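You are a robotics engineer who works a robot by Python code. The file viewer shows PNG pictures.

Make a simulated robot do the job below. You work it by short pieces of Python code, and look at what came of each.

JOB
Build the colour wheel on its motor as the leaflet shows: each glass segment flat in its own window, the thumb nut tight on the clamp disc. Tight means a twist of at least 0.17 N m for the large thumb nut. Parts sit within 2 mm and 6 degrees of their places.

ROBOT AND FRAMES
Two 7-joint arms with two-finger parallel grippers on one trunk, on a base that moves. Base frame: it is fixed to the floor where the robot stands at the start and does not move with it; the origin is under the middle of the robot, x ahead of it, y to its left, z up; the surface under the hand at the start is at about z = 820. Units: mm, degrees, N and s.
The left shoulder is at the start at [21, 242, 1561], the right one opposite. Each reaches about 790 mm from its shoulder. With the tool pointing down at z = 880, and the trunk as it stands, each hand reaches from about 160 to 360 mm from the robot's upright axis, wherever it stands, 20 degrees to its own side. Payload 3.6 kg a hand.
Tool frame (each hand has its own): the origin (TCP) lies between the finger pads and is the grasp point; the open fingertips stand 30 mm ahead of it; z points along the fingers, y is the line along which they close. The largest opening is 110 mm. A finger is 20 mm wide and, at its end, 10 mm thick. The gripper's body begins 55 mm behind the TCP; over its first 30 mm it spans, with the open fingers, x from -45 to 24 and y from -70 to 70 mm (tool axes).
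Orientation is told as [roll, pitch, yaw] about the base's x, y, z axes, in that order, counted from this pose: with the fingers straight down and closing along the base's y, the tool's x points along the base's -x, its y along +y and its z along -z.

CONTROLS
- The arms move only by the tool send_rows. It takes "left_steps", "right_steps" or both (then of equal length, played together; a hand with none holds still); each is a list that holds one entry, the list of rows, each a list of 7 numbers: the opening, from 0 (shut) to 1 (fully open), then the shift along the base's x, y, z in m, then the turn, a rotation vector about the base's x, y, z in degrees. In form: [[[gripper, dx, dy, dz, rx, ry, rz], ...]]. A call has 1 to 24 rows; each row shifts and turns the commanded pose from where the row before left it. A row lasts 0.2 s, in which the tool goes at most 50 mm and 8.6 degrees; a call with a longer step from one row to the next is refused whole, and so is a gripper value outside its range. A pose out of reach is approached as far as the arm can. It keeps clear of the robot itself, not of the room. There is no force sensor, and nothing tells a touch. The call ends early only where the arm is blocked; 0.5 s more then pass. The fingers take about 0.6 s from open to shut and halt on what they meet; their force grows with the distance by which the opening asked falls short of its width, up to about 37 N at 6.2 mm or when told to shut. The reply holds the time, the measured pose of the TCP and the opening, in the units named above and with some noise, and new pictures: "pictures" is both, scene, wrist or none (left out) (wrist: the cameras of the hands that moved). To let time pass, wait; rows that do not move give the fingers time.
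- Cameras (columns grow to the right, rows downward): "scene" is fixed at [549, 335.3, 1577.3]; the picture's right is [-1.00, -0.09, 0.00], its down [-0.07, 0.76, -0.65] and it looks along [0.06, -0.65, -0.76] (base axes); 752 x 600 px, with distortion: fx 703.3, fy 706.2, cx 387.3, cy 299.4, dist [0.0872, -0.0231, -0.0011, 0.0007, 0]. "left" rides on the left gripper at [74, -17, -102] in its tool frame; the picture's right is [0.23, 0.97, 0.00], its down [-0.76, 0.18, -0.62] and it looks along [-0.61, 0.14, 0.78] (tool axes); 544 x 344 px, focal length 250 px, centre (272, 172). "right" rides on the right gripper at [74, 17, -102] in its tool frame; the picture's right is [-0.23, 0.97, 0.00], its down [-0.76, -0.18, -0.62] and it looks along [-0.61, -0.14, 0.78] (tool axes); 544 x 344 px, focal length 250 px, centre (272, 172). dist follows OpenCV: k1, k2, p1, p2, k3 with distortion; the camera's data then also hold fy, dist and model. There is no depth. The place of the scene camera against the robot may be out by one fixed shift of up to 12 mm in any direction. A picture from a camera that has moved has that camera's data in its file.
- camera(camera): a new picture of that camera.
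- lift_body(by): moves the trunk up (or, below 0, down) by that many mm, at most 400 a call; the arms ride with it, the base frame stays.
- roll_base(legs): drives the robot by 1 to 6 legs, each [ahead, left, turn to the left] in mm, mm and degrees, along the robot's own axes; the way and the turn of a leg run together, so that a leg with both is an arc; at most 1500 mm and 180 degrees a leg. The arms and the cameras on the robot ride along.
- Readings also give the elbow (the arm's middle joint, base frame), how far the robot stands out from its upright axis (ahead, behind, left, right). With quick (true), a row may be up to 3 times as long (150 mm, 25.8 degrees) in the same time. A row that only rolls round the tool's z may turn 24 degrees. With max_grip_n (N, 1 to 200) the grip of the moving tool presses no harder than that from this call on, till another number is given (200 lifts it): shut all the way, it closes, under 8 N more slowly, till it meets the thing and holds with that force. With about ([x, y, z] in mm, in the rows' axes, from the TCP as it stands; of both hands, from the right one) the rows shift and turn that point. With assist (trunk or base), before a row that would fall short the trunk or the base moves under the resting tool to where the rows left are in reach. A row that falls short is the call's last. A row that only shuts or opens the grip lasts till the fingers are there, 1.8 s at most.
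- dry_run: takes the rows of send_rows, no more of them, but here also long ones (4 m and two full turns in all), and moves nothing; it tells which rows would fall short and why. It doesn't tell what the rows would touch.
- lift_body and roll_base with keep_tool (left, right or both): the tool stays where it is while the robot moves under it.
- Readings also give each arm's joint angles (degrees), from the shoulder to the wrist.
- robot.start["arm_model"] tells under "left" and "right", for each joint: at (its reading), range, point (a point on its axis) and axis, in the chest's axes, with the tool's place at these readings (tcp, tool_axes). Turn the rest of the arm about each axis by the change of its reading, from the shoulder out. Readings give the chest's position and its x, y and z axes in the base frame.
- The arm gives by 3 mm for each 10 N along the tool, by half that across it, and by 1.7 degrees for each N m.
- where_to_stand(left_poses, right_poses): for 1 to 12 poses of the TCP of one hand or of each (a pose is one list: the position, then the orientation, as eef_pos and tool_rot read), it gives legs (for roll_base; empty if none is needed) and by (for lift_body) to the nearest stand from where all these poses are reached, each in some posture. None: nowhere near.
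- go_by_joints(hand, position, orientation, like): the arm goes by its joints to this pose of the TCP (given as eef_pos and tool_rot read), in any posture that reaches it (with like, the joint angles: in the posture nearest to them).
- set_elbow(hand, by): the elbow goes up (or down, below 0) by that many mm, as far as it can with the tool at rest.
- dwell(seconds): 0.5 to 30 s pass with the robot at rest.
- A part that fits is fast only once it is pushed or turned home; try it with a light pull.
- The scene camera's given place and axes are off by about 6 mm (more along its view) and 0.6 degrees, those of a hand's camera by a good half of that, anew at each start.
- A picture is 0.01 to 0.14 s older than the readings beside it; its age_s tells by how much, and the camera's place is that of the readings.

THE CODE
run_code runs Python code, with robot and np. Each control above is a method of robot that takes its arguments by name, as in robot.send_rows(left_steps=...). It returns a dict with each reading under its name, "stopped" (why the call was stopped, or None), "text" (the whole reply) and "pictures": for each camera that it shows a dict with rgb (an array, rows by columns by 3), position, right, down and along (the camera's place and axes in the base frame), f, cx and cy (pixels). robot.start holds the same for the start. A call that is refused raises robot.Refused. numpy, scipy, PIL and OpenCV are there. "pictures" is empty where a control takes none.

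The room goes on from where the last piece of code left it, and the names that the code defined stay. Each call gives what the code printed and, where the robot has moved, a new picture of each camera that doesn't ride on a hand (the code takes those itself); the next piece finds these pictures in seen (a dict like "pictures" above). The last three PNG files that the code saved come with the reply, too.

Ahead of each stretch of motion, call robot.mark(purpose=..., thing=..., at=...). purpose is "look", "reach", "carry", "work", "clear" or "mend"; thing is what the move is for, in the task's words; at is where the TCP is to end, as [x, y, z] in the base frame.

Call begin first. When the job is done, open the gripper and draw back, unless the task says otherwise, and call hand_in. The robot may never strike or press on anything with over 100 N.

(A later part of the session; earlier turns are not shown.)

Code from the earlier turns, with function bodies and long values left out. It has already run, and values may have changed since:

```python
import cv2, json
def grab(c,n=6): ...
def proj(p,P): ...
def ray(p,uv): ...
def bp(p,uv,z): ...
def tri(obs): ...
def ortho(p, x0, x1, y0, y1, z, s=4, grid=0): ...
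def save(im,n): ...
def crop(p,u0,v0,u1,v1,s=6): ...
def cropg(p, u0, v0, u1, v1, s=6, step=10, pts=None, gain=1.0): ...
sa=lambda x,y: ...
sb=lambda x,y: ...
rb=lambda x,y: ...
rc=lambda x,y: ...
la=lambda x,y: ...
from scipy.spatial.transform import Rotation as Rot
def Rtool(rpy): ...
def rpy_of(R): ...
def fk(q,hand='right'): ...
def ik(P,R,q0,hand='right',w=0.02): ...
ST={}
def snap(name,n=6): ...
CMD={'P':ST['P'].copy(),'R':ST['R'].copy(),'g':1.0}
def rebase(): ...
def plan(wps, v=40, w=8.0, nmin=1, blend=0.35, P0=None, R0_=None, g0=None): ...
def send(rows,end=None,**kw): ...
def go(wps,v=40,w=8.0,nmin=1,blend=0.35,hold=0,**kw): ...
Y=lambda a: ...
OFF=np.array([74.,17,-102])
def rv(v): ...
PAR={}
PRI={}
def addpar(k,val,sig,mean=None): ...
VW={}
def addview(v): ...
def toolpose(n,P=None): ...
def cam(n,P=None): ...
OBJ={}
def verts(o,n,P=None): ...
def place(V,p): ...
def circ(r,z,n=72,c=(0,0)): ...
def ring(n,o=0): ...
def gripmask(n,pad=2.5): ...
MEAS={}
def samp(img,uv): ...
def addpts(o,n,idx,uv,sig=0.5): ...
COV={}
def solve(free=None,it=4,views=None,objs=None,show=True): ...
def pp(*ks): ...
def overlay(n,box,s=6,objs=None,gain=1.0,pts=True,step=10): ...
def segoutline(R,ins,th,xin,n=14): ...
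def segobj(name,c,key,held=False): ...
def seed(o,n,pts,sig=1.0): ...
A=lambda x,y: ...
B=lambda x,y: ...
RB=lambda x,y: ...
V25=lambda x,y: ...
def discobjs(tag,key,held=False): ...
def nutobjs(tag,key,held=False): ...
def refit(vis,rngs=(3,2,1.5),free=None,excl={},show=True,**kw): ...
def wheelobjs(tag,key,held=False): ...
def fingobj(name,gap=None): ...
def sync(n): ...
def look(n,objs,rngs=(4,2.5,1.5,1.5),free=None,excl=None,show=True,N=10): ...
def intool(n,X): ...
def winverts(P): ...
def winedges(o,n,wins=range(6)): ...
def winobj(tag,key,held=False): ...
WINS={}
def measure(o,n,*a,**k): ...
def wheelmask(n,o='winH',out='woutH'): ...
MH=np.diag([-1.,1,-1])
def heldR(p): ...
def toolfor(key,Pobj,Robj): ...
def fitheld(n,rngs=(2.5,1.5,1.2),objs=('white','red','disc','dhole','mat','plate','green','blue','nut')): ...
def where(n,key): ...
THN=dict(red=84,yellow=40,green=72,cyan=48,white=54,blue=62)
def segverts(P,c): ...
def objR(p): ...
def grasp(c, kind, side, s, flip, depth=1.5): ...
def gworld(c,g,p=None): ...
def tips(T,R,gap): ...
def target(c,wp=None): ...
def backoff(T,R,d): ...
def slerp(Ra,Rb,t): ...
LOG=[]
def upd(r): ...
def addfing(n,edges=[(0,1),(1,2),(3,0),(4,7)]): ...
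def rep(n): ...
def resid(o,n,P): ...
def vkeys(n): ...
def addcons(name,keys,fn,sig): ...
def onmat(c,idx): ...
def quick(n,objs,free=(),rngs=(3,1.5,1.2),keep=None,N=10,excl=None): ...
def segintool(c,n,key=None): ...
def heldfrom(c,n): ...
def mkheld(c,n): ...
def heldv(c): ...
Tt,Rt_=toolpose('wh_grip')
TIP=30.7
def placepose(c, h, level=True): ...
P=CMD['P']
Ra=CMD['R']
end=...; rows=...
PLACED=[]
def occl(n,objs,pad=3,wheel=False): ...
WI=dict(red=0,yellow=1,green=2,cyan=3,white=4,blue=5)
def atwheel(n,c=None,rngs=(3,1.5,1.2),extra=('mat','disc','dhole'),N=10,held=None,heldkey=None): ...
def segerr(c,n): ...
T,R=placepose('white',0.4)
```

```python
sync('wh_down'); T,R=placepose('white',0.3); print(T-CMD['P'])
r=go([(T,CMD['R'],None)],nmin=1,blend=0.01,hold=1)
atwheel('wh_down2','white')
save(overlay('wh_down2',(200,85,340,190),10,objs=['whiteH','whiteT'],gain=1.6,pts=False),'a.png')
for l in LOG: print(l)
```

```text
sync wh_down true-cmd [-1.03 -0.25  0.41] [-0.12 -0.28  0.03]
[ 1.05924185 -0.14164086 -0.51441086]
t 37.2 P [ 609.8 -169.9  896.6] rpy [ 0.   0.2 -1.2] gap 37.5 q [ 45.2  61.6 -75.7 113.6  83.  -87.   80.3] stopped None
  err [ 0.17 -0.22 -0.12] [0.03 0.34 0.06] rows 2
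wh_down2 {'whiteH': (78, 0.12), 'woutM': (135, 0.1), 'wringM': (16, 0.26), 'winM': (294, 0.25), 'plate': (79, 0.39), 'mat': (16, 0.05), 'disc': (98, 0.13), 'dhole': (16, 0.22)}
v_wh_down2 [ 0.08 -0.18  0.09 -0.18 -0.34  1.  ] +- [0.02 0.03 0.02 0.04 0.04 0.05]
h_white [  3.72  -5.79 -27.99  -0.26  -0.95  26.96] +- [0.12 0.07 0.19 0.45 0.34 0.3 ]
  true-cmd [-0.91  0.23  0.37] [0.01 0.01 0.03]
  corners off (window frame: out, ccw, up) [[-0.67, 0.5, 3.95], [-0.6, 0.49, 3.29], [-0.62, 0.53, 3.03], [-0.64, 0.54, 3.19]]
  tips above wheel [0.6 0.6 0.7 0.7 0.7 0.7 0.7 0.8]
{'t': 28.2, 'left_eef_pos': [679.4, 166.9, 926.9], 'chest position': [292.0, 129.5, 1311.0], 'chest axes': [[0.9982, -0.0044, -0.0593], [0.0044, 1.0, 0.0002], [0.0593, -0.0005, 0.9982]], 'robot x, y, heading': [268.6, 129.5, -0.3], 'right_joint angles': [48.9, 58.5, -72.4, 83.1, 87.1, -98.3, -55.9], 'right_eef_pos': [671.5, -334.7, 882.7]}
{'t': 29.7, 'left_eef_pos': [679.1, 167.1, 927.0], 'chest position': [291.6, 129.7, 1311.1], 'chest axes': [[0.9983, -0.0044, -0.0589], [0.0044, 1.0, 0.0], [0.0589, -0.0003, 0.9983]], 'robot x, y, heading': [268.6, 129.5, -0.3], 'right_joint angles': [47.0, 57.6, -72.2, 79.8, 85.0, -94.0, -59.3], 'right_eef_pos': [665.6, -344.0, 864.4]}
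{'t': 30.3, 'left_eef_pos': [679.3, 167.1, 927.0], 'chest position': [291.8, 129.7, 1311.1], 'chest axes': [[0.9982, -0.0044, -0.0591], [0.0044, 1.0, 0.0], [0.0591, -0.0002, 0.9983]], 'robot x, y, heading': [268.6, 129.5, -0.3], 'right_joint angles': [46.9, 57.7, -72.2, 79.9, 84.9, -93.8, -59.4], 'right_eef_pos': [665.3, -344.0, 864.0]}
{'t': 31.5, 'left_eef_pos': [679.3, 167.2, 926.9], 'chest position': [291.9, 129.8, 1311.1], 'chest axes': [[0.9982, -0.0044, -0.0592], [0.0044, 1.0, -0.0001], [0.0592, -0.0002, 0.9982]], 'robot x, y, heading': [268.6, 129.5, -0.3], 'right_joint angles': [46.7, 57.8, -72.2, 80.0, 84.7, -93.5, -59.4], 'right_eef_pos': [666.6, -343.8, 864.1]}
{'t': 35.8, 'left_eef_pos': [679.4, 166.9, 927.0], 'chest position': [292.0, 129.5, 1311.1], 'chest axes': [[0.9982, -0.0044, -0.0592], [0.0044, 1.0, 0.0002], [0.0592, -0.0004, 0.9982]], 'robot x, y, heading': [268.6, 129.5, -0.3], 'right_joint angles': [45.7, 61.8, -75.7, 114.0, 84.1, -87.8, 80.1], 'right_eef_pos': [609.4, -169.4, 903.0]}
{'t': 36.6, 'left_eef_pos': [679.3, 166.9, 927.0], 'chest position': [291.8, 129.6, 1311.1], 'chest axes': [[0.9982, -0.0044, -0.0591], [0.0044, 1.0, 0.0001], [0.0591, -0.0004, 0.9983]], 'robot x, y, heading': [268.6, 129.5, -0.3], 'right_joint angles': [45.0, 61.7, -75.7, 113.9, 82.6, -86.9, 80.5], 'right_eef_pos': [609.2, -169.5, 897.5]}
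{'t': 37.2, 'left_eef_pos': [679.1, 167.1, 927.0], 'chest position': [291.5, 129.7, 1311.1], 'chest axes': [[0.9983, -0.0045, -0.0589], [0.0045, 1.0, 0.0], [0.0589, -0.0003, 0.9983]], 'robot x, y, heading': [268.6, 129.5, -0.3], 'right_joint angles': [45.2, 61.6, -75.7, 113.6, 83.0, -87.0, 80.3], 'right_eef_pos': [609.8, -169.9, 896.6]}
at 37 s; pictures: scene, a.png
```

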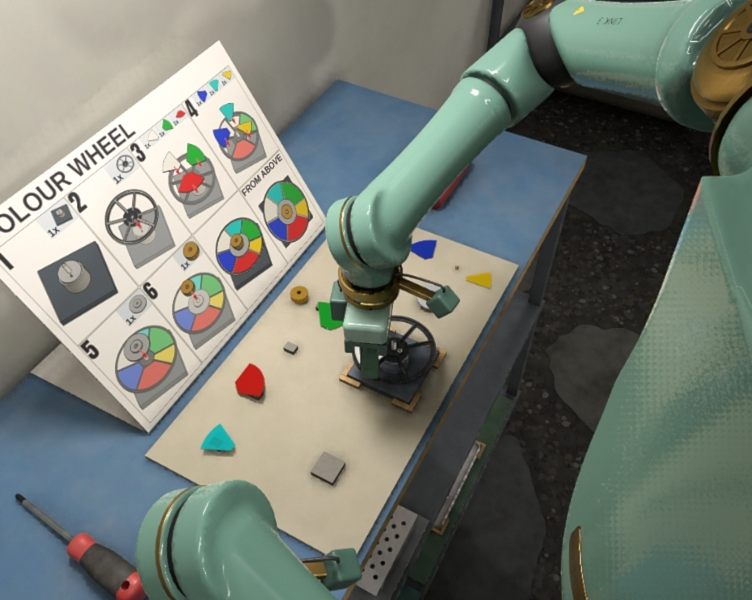

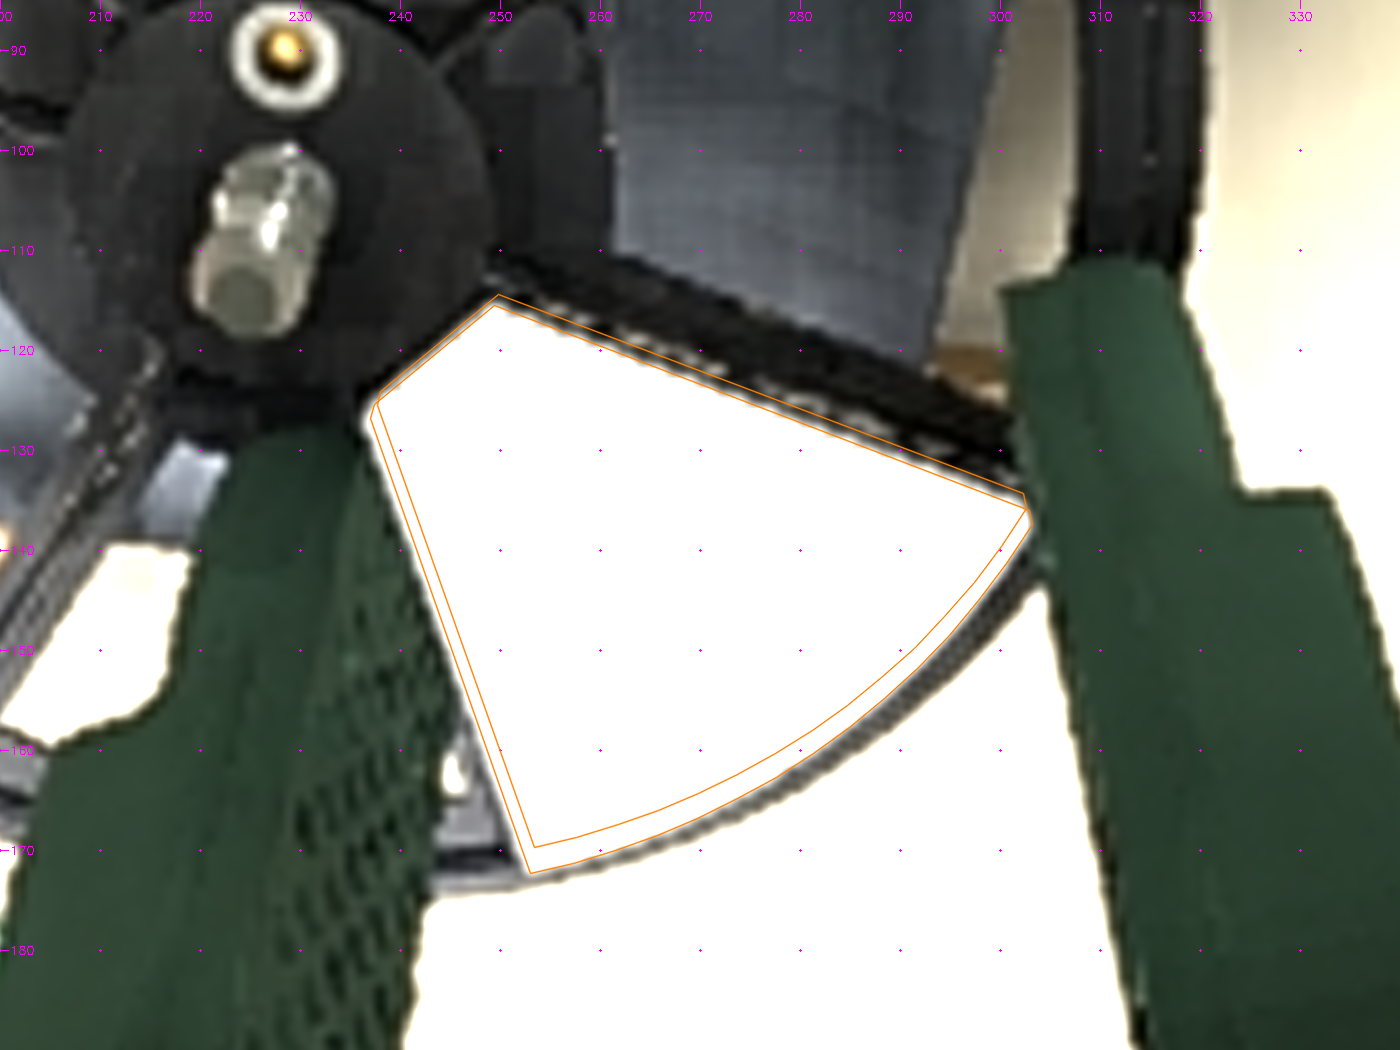

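```python
for n in VW:
    if 'dist' in VW[n]: continue
    v=VW[n]; T,R=toolpose(n); print(n.ljust(9),T.round(2),'read',(v['T']-T).round(1),'cam',(v['position']-v['Rn']@OFF-T).round(1),PAR['v_'+n][:3].round(2),Rot.from_matrix(v['Rt']@R.T).as_rotvec(degrees=True).round(2))
import copy
def wheelcheck(n):
    sv=copy.deepcopy(PAR); sp=PRI['wm']; PRI['wm']=(PAR['wm'].copy(),np.array([1,1,1,3,3,3.]))
    solve(it=3,free=['v_'+n,'wm'],views=[n],show=False); print(n,'wheel change',(PAR['wm']-sv['wm']).round(2),'+-',COV['wm'].round(2),'view change',(PAR['v_'+n]-sv['v_'+n]).round(2))
    PAR.update(sv); PRI['wm']=sp
for n in ['m_rel','wh_over','wh_down','wh_down2']: wheelcheck(n)
a=VW['wh_down']['f32'];b=VW['wh_down2']['f32']
save(np.clip(128+2*(b-a),0,255).astype(np.uint8)[:215,80:420].repeat(4,0).repeat(4,1),'a.png')
```

```text
start     [ 438.82 -361.97 1148.61] read [ 0.2 -1.2  0.3] cam [-0.6 -0.3 -0.3] [ 0.08 -0.01  0.03] [ 0.03 -0.15 -0.05]
rolled    [ 708.12 -233.86 1148.04] read [ 1.  -0.3  0.4] cam [-0.1  0.4  0.5] [ 0.05 -0.    0.01] [0.09 0.03 0.08]
w_hi      [ 652.89  -47.33 1161.3 ] read [-0.8  0.6  1.1] cam [-0.4  1.3 -1.6] [-0.06 -0.03  0.01] [ 0.01 -0.01 -0.03]
w_mid     [653.26 -47.53 909.97] read [ 0.6 -0.2  1.5] cam [-1.2  0.8  0. ] [-0.05 -0.06  0.  ] [ 0.02  0.11 -0.05]
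w_lo      [650.65 -44.04 871.52] read [-0.6  0.2  0.7] cam [-0.1  0.1 -1. ] [-0.07 -0.06 -0.02] [ 0.    0.02 -0.08]
w_at      [652.07 -40.02 856.65] read [-0.3  0.1  1.9] cam [-0.2  0.4 -0.2] [0.04 0.03 0.  ] [0.02 0.06 0.01]
w_at2     [651.68 -40.13 856.68] read [0.1 0.1 1.9] cam [ 0.1  0.4 -0.2] [0.04 0.02 0.01] [0.17 0.22 0.03]
w_grip    [651.86 -42.52 856.67] read [1.3 0.  1.4] cam [-0.4  0.5 -1.2] [-0.03 -0.02  0.  ] [0.12 0.17 0.04]
m_hi      [ 583.18 -187.08  966.01] read [ 1.7 -0.7  0.5] cam [ 0.6  0.3 -1.1] [ 0.02 -0.02 -0.01] [ 0.18  0.01 -0.01]
m_lo      [ 586.67 -189.78  905.75] read [ 0.9 -0.8  1. ] cam [-1.  -1.  -0.2] [0.01 0.01 0.01] [ 0.01 -0.1   0.06]
m_in      [ 586.61 -190.02  899.64] read [0.8 0.1 1.7] cam [ 0.3  0.  -0.4] [-0.09  0.05  0.08] [0.08 0.1  0.02]
m_seat    [ 586.2  -189.94  886.3 ] read [ 1.3 -0.1  0.5] cam [ 0.2 -0.6 -0.2] [-0.01  0.03 -0.05] [0.02 0.05 0.14]
m_rel     [ 587.19 -190.55  900.04] read [ 0.1 -1.2  1.3] cam [ 0.1 -1.   0. ] [ 0.05 -0.01 -0.01] [ 0.14 -0.07 -0.  ]
wh_hi     [ 670.15 -336.17  882.31] read [1.4 1.5 0.4] cam [-0.8 -0.3  0.1] [0.01 0.03 0.02] [-0.01 -0.09  0.09]
wh_at     [ 666.81 -342.46  863.34] read [-1.2 -1.5  1.1] cam [-1.6 -0.2 -1.2] [-0.01  0.12 -0.09] [-0.05 -0.11  0.03]
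wh_grip   [ 666.38 -342.5   862.48] read [ 0.2 -1.3  1.6] cam [-0.7  0.8 -0.7] [ 0.01  0.05 -0.05] [-0.06 -0.09  0.06]
wh_over   [ 609.43 -169.1   900.99] read [-0.  -0.3  2. ] cam [-0.2 -1.4 -0.6] [ 0.05 -0.01 -0.08] [0.06 0.09 0.01]
wh_down   [ 608.57 -169.53  897.24] read [0.6 0.  0.3] cam [ 0.5 -0.6  0.2] [-0.05 -0.01 -0.09] [-0.08 -0.05  0.26]
wh_down2  [ 608.72 -169.44  897.09] read [ 1.1 -0.5 -0.5] cam [-0.2  0.7 -1.2] [ 0.08 -0.18  0.09] [0.02 0.34 0.03]
m_rel wheel change [-0.    0.    0.03  0.03  0.04 -0.  ] +- [0.08 0.07 0.14 0.14 0.14 0.09] view change [ 0.    0.    0.    0.   -0.    0.01]
wh_over wheel change [-0.24  0.23  0.31  0.09 -0.09 -0.03] +- [0.08 0.07 0.13 0.15 0.18 0.09] view change [-0.02  0.01  0.05 -0.17  0.2   0.08]
wh_down wheel change [-0.12  0.41  0.35 -0.11  0.37 -0.07] +- [0.07 0.07 0.12 0.14 0.18 0.09] view change [-0.04  0.06  0.03 -0.07  0.3   0.11]
wh_down2 wheel change [ 0.27  0.52  0.45 -0.15  0.75 -0.06] +- [0.08 0.07 0.12 0.14 0.17 0.09] view change [-0.04  0.13 -0.05  0.27  0.3   0.14]
at 37 s; pictures: a.png
```

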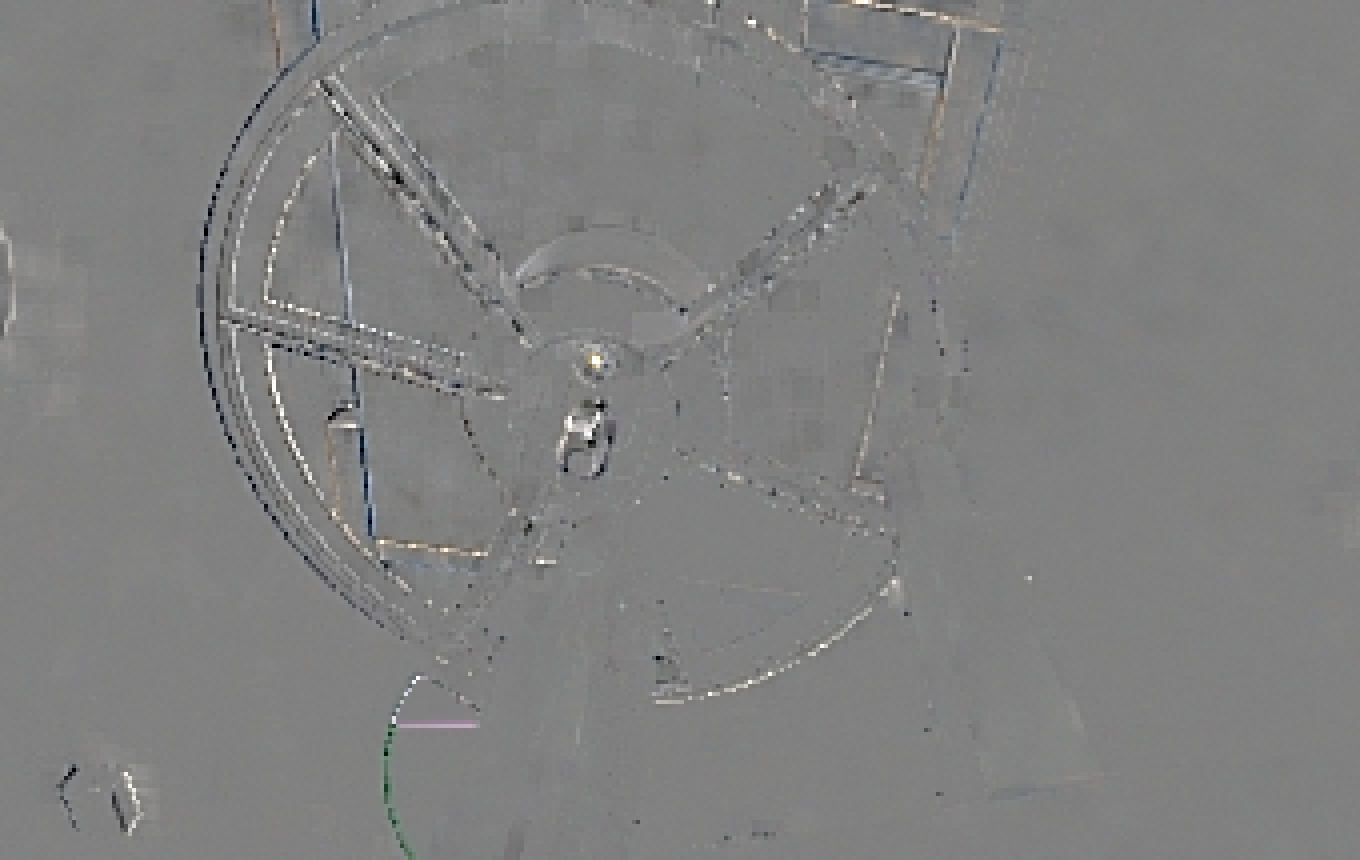

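```python
def dropview(n):
    for k in [k for k in MEAS if k[1]==n]: del MEAS[k]
dropview('wh_down'); dropview('wh_down2')
# per-view wheel pose: the wheel can shift a little on its shaft
WM0=PAR['wm'].copy()
def atwheel(n,c=None,rngs=(3,1.5,1.2),extra=('mat','disc','dhole'),N=10,held=None,heldkey=None,new=True,tilt=0.4):
    if new: v=snap(n,N); addview(v)
    for k in [k for k in MEAS if k[0].endswith('M') and k[1]!=n]: del MEAS[k]
    PRI['wm']=(WM0.copy(),np.array([.4,.4,.4,tilt,tilt,1.5]))
    WINS[n]=[WI[k] for k in WI if k not in PLACED]
    held=[c+'H'] if c else (held or []); hk=['h_'+c] if c else (heldkey or [])
    for rng in rngs:
        for o in held: measure(o,n,min(rng,2))
        k1=occl(n,held[:1]+['shaftM']); k2=wheelmask(n,'winM','woutM'); k3=occl(n,[p+'M' for p in PLACED])
        for o in ['woutM','wringM']: measure(o,n,rng if o=='woutM' else 1.5,keep=k1)
        if WINS[n]: measure('winM',n,min(rng,2),keep=k1)
        for p in PLACED: measure(p+'M',n,min(rng,2),keep=k1)
        for o in ('plate',)+tuple(extra): measure(o,n,min(rng,2),keep=lambda Q:k1(Q)&k2(Q)&k3(Q))
        solve(it=2,free=['v_'+n]+hk+(['wm'] if rng!=rngs[0] else []),views=[n],show=False)
    rep(n); pp('v_'+n,*hk); print('  wheel moved',(PAR['wm']-WM0).round(2)); T,R=toolpose(n); print('  true-cmd',(T-CMD['P']).round(2),Rot.from_matrix(R@CMD['R'].T).as_rotvec(degrees=True).round(2))
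    if c: segerr(c,n)
TIP=31.3
r=go([(CMD['P']+[0,0,1.3],None,None)],nmin=1,blend=0.01,hold=1)
atwheel('wh_down3','white')
save(overlay('wh_down3',(200,85,340,190),10,objs=['whiteH','whiteT'],gain=1.6,pts=False),'a.png')
```

```text
t 37.7 P [ 610.1 -170.   896.8] rpy [ 0.1  0.2 -1.2] gap 37.5 q [ 45.2  61.7 -75.7 113.6  83.  -87.   80.3] stopped None
  err [ 0.47 -0.32 -1.22] [0.13 0.34 0.06] rows 2
wh_down3 {'whiteH': (78, 0.12), 'woutM': (133, 0.08), 'wringM': (16, 0.1), 'winM': (304, 0.1), 'plate': (79, 0.22), 'mat': (17, 0.06), 'disc': (100, 0.14), 'dhole': (16, 0.15)}
v_wh_down3 [ 0.04 -0.02  0.03  0.2  -0.11  1.06] +- [0.02 0.04 0.03 0.07 0.06 0.05]
h_white [  3.66  -5.71 -27.99  -0.34  -1.06  26.82] +- [0.11 0.07 0.19 0.45 0.34 0.3 ]
  wheel moved [ 0.38  0.48  0.36  0.01  0.39 -0.17]
  true-cmd [-0.28  0.34 -0.66] [ 0.02  0.15 -0.04]
  corners off (window frame: out, ccw, up) [[-0.72, 0.28, 4.17], [-0.63, 0.27, 3.36], [-0.66, 0.33, 3.0], [-0.68, 0.33, 3.19]]
  tips above wheel [ 0.  -0.   0.2  0.2  0.1  0.1  0.3  0.3]
at 38 s; pictures: scene, a.png
```

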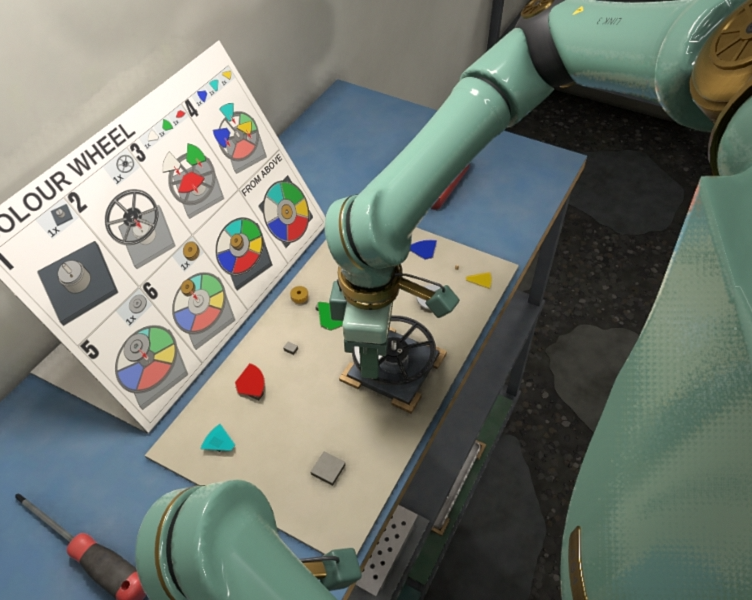

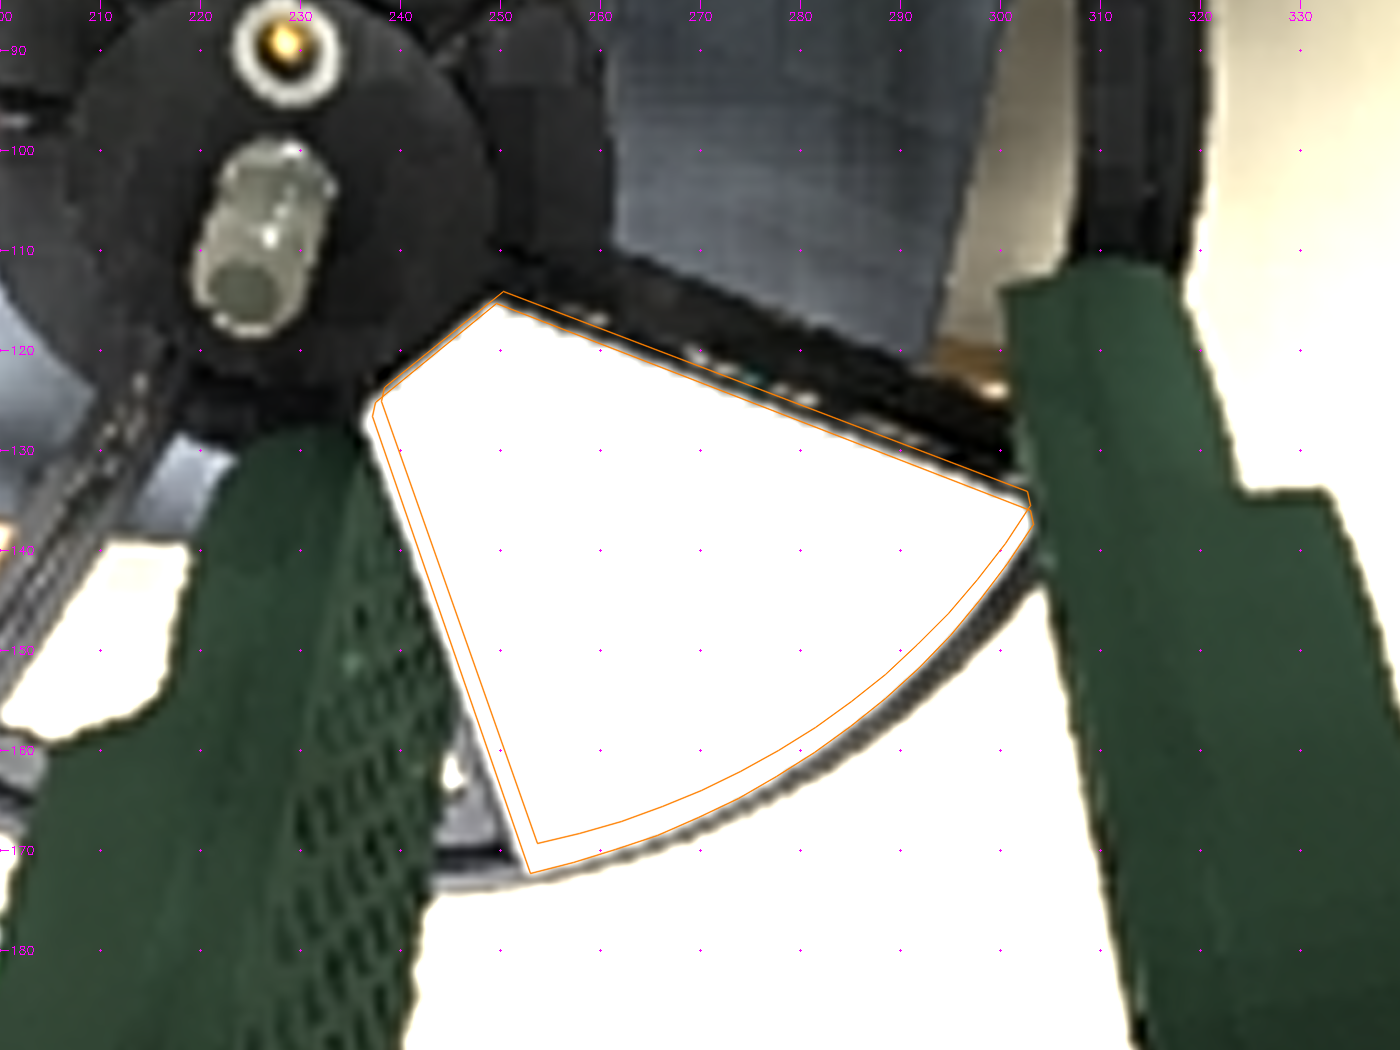

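```python
def nudge(c,n,h,gain=1.0,**kw):
    Tt,Rt_=toolpose(n); T,R=placepose(c,h,level=False)
    V=verts(c+'H',n)[:17]; W=place(segverts(PAR,c),target(c))[:17]
    d=(W-V)[[0,7,14,15,16]].mean(0)
    hz=((tips(Tt,Rt_,VW[n]['gap'])+Rt_[:,2]*(TIP-30)-PAR['wm'][:3])@objR(PAR['wm'])[:,2]).min()
    d[2]=h-hz; d[:2]*=gain; print('  shift',d.round(2))
    return d
d=nudge('white','wh_down3',0.4)
r=go([(CMD['P']+d,None,None)],nmin=1,blend=0.01,hold=1)
atwheel('wh_down4','white')
print(toolpose('wh_down4')[0]-toolpose('wh_down3')[0])
```

```text
shift [0.71 0.03 0.4 ]
t 38.2 P [ 610.9 -169.8  899.9] rpy [ 0.1  0.1 -1.2] gap 37.5 q [ 45.3  61.6 -75.6 113.5  83.2 -87.   80.2] stopped None
  err [ 0.57 -0.15  1.48] [0.13 0.24 0.06] rows 2
wh_down4 {'whiteH': (77, 0.15), 'woutM': (132, 0.08), 'wringM': (16, 0.07), 'winM': (303, 0.1), 'plate': (77, 0.21), 'mat': (17, 0.05), 'disc': (103, 0.13), 'dhole': (16, 0.26)}
v_wh_down4 [ 0.01 -0.07  0.   -0.63 -0.32 -0.26] +- [0.02 0.04 0.03 0.07 0.06 0.05]
h_white [ 3.770e+00 -5.930e+00 -2.808e+01  3.400e-01 -1.000e-02  2.644e+01] +- [0.12 0.07 0.19 0.43 0.34 0.29]
  wheel moved [ 0.33  0.59  0.32  0.05 -0.02 -0.22]
  true-cmd [ 0.14  0.1  -0.57] [ 0.08  0.19 -0.02]
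  corners off (window frame: out, ccw, up) [[0.1, -0.78, 3.69], [0.42, -0.78, 3.82], [0.3, -0.54, 3.67], [0.22, -0.54, 3.64]]
  tips above wheel [0.4 0.4 0.5 0.4 0.5 0.5 0.5 0.5]
[ 1.13033987 -0.20883258  0.49049481]
at 38 s; pictures: scene
```

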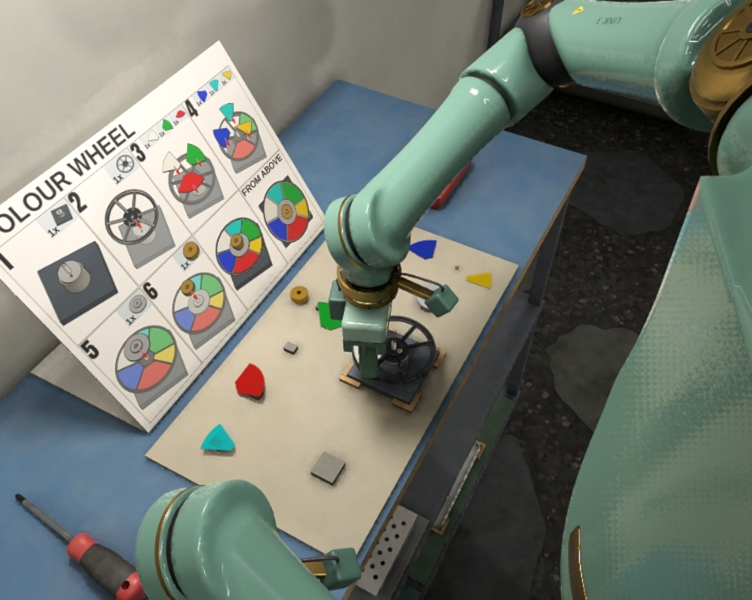

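```python
PRI['h_white'][0][:]=[3.77,-5.85,-28.1,0,0,27.0]; PRI['h_white'][1][:]=[.2,.08,.15,.3,.3,.08]
solve(it=3,free=['h_white','v_wh_down4','wm'],views=['wh_down4'],show=False); pp('h_white'); segerr('white','wh_down4')
save(overlay('wh_down4',(200,85,340,190),10,objs=['whiteH','whiteT','winM','woutM'],gain=1.3,pts=True),'a.png')
```

```text
h_white [  3.74  -5.9  -28.01   0.25   0.03  26.96] +- [0.08 0.05 0.13 0.26 0.24 0.08]
  corners off (window frame: out, ccw, up) [[0.28, -0.63, 3.76], [0.22, -0.63, 3.85], [0.24, -0.68, 3.76], [0.26, -0.68, 3.74]]
  tips above wheel [0.4 0.4 0.5 0.4 0.5 0.5 0.5 0.5]
at 38 s; pictures: a.png
```

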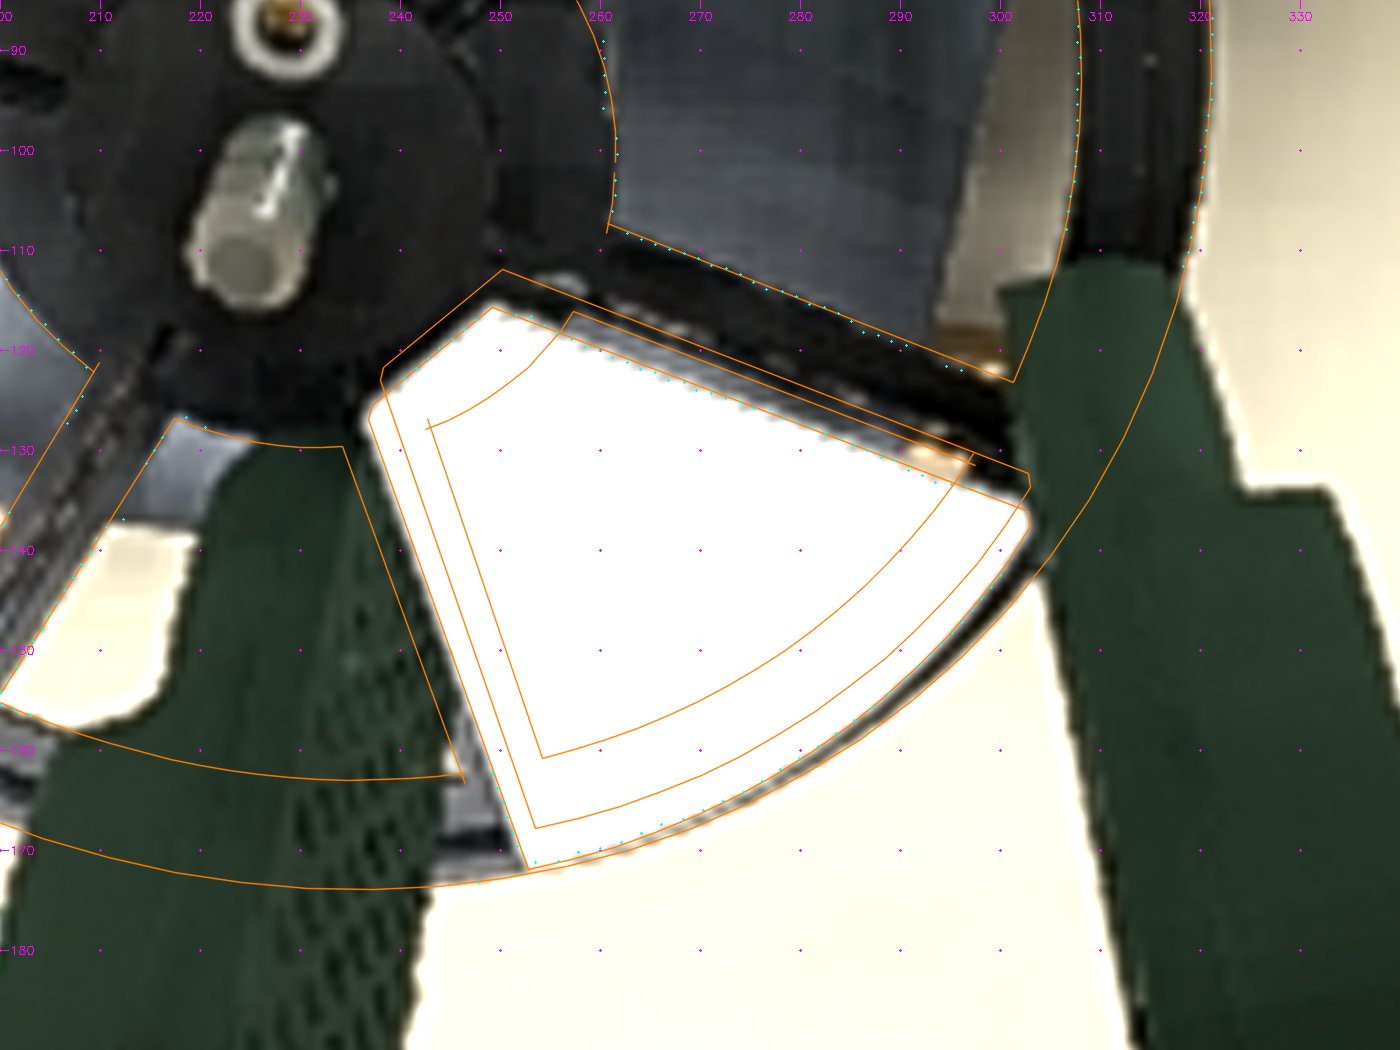

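```python
def sidegap(c,n):
    # worst encroachment of the held glass on the window's sides
    V=verts(c+'H',n); W=place(segverts(PAR,c),target(c)); D=((V-W)@objR(target(c)))[:17,:2]; h=np.radians(THN[c]/2)
    o=segoutline(PAR['sg'][0],PAR['sg'][1],THN[c],PAR['g_'+c][1])
    e=dict(ccw=(D[[14,15]]@[-np.sin(h),np.cos(h)]).max(),cw=(D[[0,16]]@[-np.sin(h),-np.cos(h)]).max(),out=(D[:15]*o[:15]/PAR['sg'][0]).sum(1).max(),hub=-D[15:,0].mean())
    print('  encroach',{k:round(float(x),2) for k,x in e.items()}); return max(e.values())
d=nudge('white','wh_down4',0.35,gain=0.85)
r=go([(CMD['P']+d,None,None)],nmin=1,blend=0.01,hold=1)
atwheel('wh_down5','white'); print(toolpose('wh_down5')[0]-toolpose('wh_down4')[0])
e=sidegap('white','wh_down5')
def release(c,n,w,extra=4.0):
    r=go([(CMD['P'],None,(w+extra)/110)],nmin=1,blend=0.01,hold=2)
    v=snap(n,10); addview(v)
    addpar('m_'+c,target(c),[1.5,1.5,1.5,3,3,3]); segobj(c+'M',c,'m_'+c); OBJ[c+'M']['bias']='b_'+c; OBJ[c+'M']['keys'].append('b_'+c)
if e<0.45:
    robot.mark(purpose='clear',thing='white glass segment',at=[float(x) for x in CMD['P']+[0,0,25]])
    release('white','wh_rel',37.5)
    save(overlay('wh_rel',(200,85,340,190),10,objs=['whiteT'],gain=1.3,pts=False),'a.png')
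```

```text
shift [-0.44  0.41 -0.07]
t 38.7 P [ 610.5 -169.6  897.7] rpy [ 0.1  0.1 -1.2] gap 37.5 q [ 45.2  61.6 -75.7 113.6  83.  -86.9  80.3] stopped None
  err [ 0.6  -0.37 -0.66] [0.13 0.24 0.06] rows 2
wh_down5 {'whiteH': (77, 0.19), 'woutM': (127, 0.09), 'wringM': (16, 0.07), 'winM': (286, 0.09), 'plate': (77, 0.24), 'mat': (17, 0.07), 'disc': (98, 0.12), 'dhole': (16, 0.12)}
v_wh_down5 [-0.1  -0.01  0.   -0.15 -0.25  1.22] +- [0.02 0.04 0.03 0.07 0.06 0.05]
h_white [  3.69  -5.88 -28.05   0.18   0.04  26.96] +- [0.08 0.05 0.13 0.26 0.23 0.08]
  wheel moved [ 0.27  0.51  0.2  -0.01 -0.06 -0.21]
  true-cmd [ 0.43 -0.   -0.59] [ 0.11  0.05 -0.01]
  corners off (window frame: out, ccw, up) [[0.41, -0.21, 3.79], [0.34, -0.21, 3.86], [0.37, -0.27, 3.73], [0.39, -0.27, 3.71]]
  tips above wheel [0.5 0.5 0.5 0.5 0.5 0.5 0.5 0.5]
[-0.14740513  0.31143281 -0.08725855]
  encroach {'ccw': -0.35, 'cw': 0.06, 'out': 0.47, 'hub': -0.38}
at 39 s; pictures: scene
```

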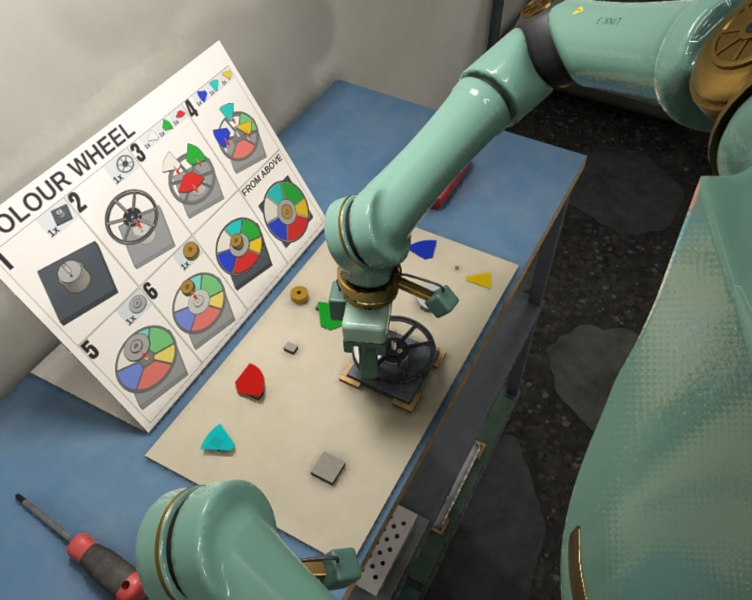

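```python
import matplotlib
```

```text
Traceback (most recent call last):
  File "code45", line 2, in <module>
    import matplotlib
ModuleNotFoundError: No module named 'matplotlib'
at 39 s; pictures: none, as the robot has not moved
```

```python
def prof(n,pts):
    uv=proj(cam(n),place(pts,PAR['wp'])); return samp(VW[n]['f32'],uv).mean(-1)
rs=np.arange(48,54.1,0.25)
print(rs)
for n in ['w_lo','w_at']:
    for a0,a1 in [(-25,25),(50,75),(95,145),(160,195),(210,250),(265,310)]:
        A_=np.radians(np.linspace(a0,a1,60)); P=np.stack([np.outer(rs,np.cos(A_)),np.outer(rs,np.sin(A_)),np.zeros((len(rs),60))],-1)
        print(n,a0,prof(n,P).mean(1).round().astype(int).tolist())
ys=np.arange(-3,3.1,0.25); print(ys)
for a in [42,82,154,202,256,318]:
    xs=np.linspace(22,44,60); X,Yy=np.meshgrid(xs,ys); P=np.stack([X,Yy,0*X],-1)@rv([0,0,a]).T
    print(a,prof('w_at',P).mean(1).round().astype(int).tolist())
rs=np.arange(10.5,15.1,0.25); print(rs)
A_=np.radians(np.linspace(-38,-22,30)); P=np.stack([np.outer(rs,np.cos(A_)),np.outer(rs,np.sin(A_)),np.zeros((len(rs),30))],-1); print(prof('w_at',P).mean(1).round().astype(int).tolist())
```

```text
[48.   48.25 48.5  48.75 49.   49.25 49.5  49.75 50.   50.25 50.5  50.75
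 51.   51.25 51.5  51.75 52.   52.25 52.5  52.75 53.   53.25 53.5  53.75
 54.  ]
w_lo -25 [119, 119, 119, 119, 120, 120, 121, 123, 124, 111, 81, 58, 67, 103, 127, 130, 129, 128, 129, 131, 123, 101, 81, 84, 100]
w_lo 50 [84, 84, 85, 86, 87, 84, 77, 64, 47, 36, 35, 41, 60, 86, 104, 107, 105, 103, 101, 100, 102, 112, 137, 159, 167]
w_lo 95 [53, 50, 45, 37, 29, 22, 20, 21, 26, 30, 34, 38, 42, 47, 53, 56, 58, 59, 61, 68, 83, 104, 130, 155, 172]
w_lo 160 [51, 46, 40, 32, 26, 23, 23, 29, 37, 43, 49, 51, 52, 53, 54, 55, 57, 59, 61, 68, 82, 100, 122, 144, 161]
w_lo 210 [35, 34, 33, 30, 25, 19, 16, 16, 20, 24, 27, 29, 31, 34, 37, 40, 40, 40, 40, 43, 48, 58, 71, 83, 91]
w_lo 265 [31, 31, 30, 30, 30, 29, 29, 29, 30, 30, 28, 26, 27, 30, 34, 34, 34, 34, 33, 33, 32, 33, 37, 42, 43]
w_at -25 [120, 120, 120, 119, 119, 119, 121, 123, 125, 111, 73, 49, 66, 107, 130, 130, 128, 127, 129, 131, 125, 98, 80, 93, 107]
w_at 50 [84, 84, 84, 85, 84, 78, 67, 50, 36, 32, 34, 42, 62, 85, 96, 99, 97, 95, 93, 91, 95, 111, 138, 158, 163]
w_at 95 [42, 38, 31, 23, 16, 14, 17, 22, 28, 33, 35, 36, 39, 42, 46, 48, 49, 50, 52, 59, 73, 93, 117, 139, 154]
w_at 160 [47, 39, 31, 23, 18, 21, 27, 35, 43, 47, 50, 50, 51, 52, 53, 54, 55, 57, 60, 66, 77, 97, 122, 147, 168]
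w_at 210 [33, 33, 30, 26, 20, 14, 13, 16, 22, 26, 28, 29, 31, 33, 36, 37, 37, 36, 36, 39, 45, 55, 68, 78, 84]
w_at 265 [31, 30, 30, 29, 29, 29, 30, 31, 33, 30, 25, 23, 26, 31, 34, 35, 34, 34, 34, 34, 32, 28, 27, 28, 31]
[-3.   -2.75 -2.5  -2.25 -2.   -1.75 -1.5  -1.25 -1.   -0.75 -0.5  -0.25
  0.    0.25  0.5   0.75  1.    1.25  1.5   1.75  2.    2.25  2.5   2.75
  3.  ]
42 [91, 90, 84, 67, 45, 29, 23, 24, 28, 39, 58, 78, 88, 86, 83, 84, 86, 90, 97, 103, 107, 107, 107, 106, 106]
82 [42, 41, 36, 28, 21, 17, 17, 20, 21, 23, 27, 33, 40, 45, 44, 39, 35, 36, 38, 40, 41, 41, 41, 41, 41]
154 [57, 46, 38, 35, 35, 37, 40, 44, 43, 40, 38, 40, 41, 39, 35, 34, 35, 36, 36, 37, 40, 46, 55, 64, 70]
202 [76, 77, 75, 70, 60, 48, 39, 35, 36, 38, 38, 36, 31, 26, 22, 20, 19, 20, 21, 24, 26, 27, 28, 28, 28]
256 [43, 44, 44, 44, 44, 43, 40, 37, 36, 35, 34, 30, 25, 20, 15, 11, 9, 8, 8, 10, 13, 17, 24, 30, 32]
318 [70, 71, 69, 65, 59, 56, 56, 55, 50, 44, 47, 58, 61, 52, 40, 35, 37, 45, 53, 59, 61, 61, 60, 59, 56]
[10.5  10.75 11.   11.25 11.5  11.75 12.   12.25 12.5  12.75 13.   13.25
 13.5  13.75 14.   14.25 14.5  14.75 15.  ]
[35, 35, 35, 36, 37, 37, 34, 26, 15, 8, 9, 16, 26, 34, 38, 37, 37, 37, 37]
at 39 s; pictures: none, as the robot has not moved
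```

```python
robot.mark(purpose='clear',thing='white glass segment',at=[float(x) for x in CMD['P']+[0,0,25]])
release('white','wh_rel',37.5)
def checkplaced(c,n):
    if c not in PLACED: PLACED.append(c)
    for p in PLACED:
        PAR['m_'+p]=target(p); PRI['m_'+p]=(target(p),np.array([1.5,1.5,1.5,3,3,3]))
    sv=list(PLACED)
    WINS[n]=[WI[k] for k in WI if k not in PLACED]
    for k in [k for k in MEAS if k[0].endswith('M') and k[1]!=n]: del MEAS[k]
    PRI['wm']=(WM0.copy(),np.array([.4,.4,.4,.4,.4,1.5]))
    for rng in (3,2,1.5,1.2):
        k1=occl(n,['shaftM']); k2=wheelmask(n,'winM','woutM'); k3=occl(n,[p+'M' for p in PLACED],2)
        for o in ['woutM','wringM']: measure(o,n,min(rng,2) if o=='woutM' else 1.5,keep=lambda Q:k1(Q)&k3(Q))
        if WINS[n]: measure('winM',n,min(rng,2),keep=k1)
        for p in PLACED: measure(p+'M',n,rng,keep=k1)
        for o in ('plate','mat','disc','dhole'): measure(o,n,min(rng,2),keep=lambda Q:k1(Q)&k2(Q)&k3(Q))
        solve(it=2,free=['v_'+n,'wm']+['m_'+p for p in PLACED],views=[n],show=False)
    rep(n); print('  wheel moved',(PAR['wm']-WM0).round(2))
    for p in PLACED:
        D=(place(segverts(PAR,p),PAR['m_'+p])-place(segverts(PAR,p),target(p)))@objR(target(p)); print(' ',p,D[[0,14,15,16]].round(2).tolist())
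checkplaced('white','wh_rel')
save(overlay('wh_rel',(200,85,340,190),10,objs=['whiteT'],gain=1.5,pts=False),'a.png'); save(cropg(VW['wh_rel'],200,85,340,190,10,0,gain=1.5),'b.png')
```

```text
t 39.7 P [ 610.7 -169.7  897.6] rpy [ 0.1  0.1 -1.2] gap 41.5 q [ 45.2  61.5 -75.7 113.5  83.  -87.   80.3] stopped None
  err [ 0.8  -0.47 -0.76] [0.13 0.24 0.06] rows 3
wh_rel {'woutM': (169, 0.07), 'wringM': (16, 0.09), 'winM': (298, 0.11), 'whiteM': (84, 0.04), 'plate': (74, 0.21), 'mat': (17, 0.06), 'disc': (101, 0.12), 'dhole': (16, 0.28)}
  wheel moved [ 0.28  0.33  0.23 -0.    0.12 -0.38]
  white [[-0.68, 0.97, 1.64], [-0.89, 0.97, 2.08], [-0.81, 0.82, 1.75], [-0.76, 0.82, 1.65]]
at 40 s; pictures: scene, a.png, b.png
```

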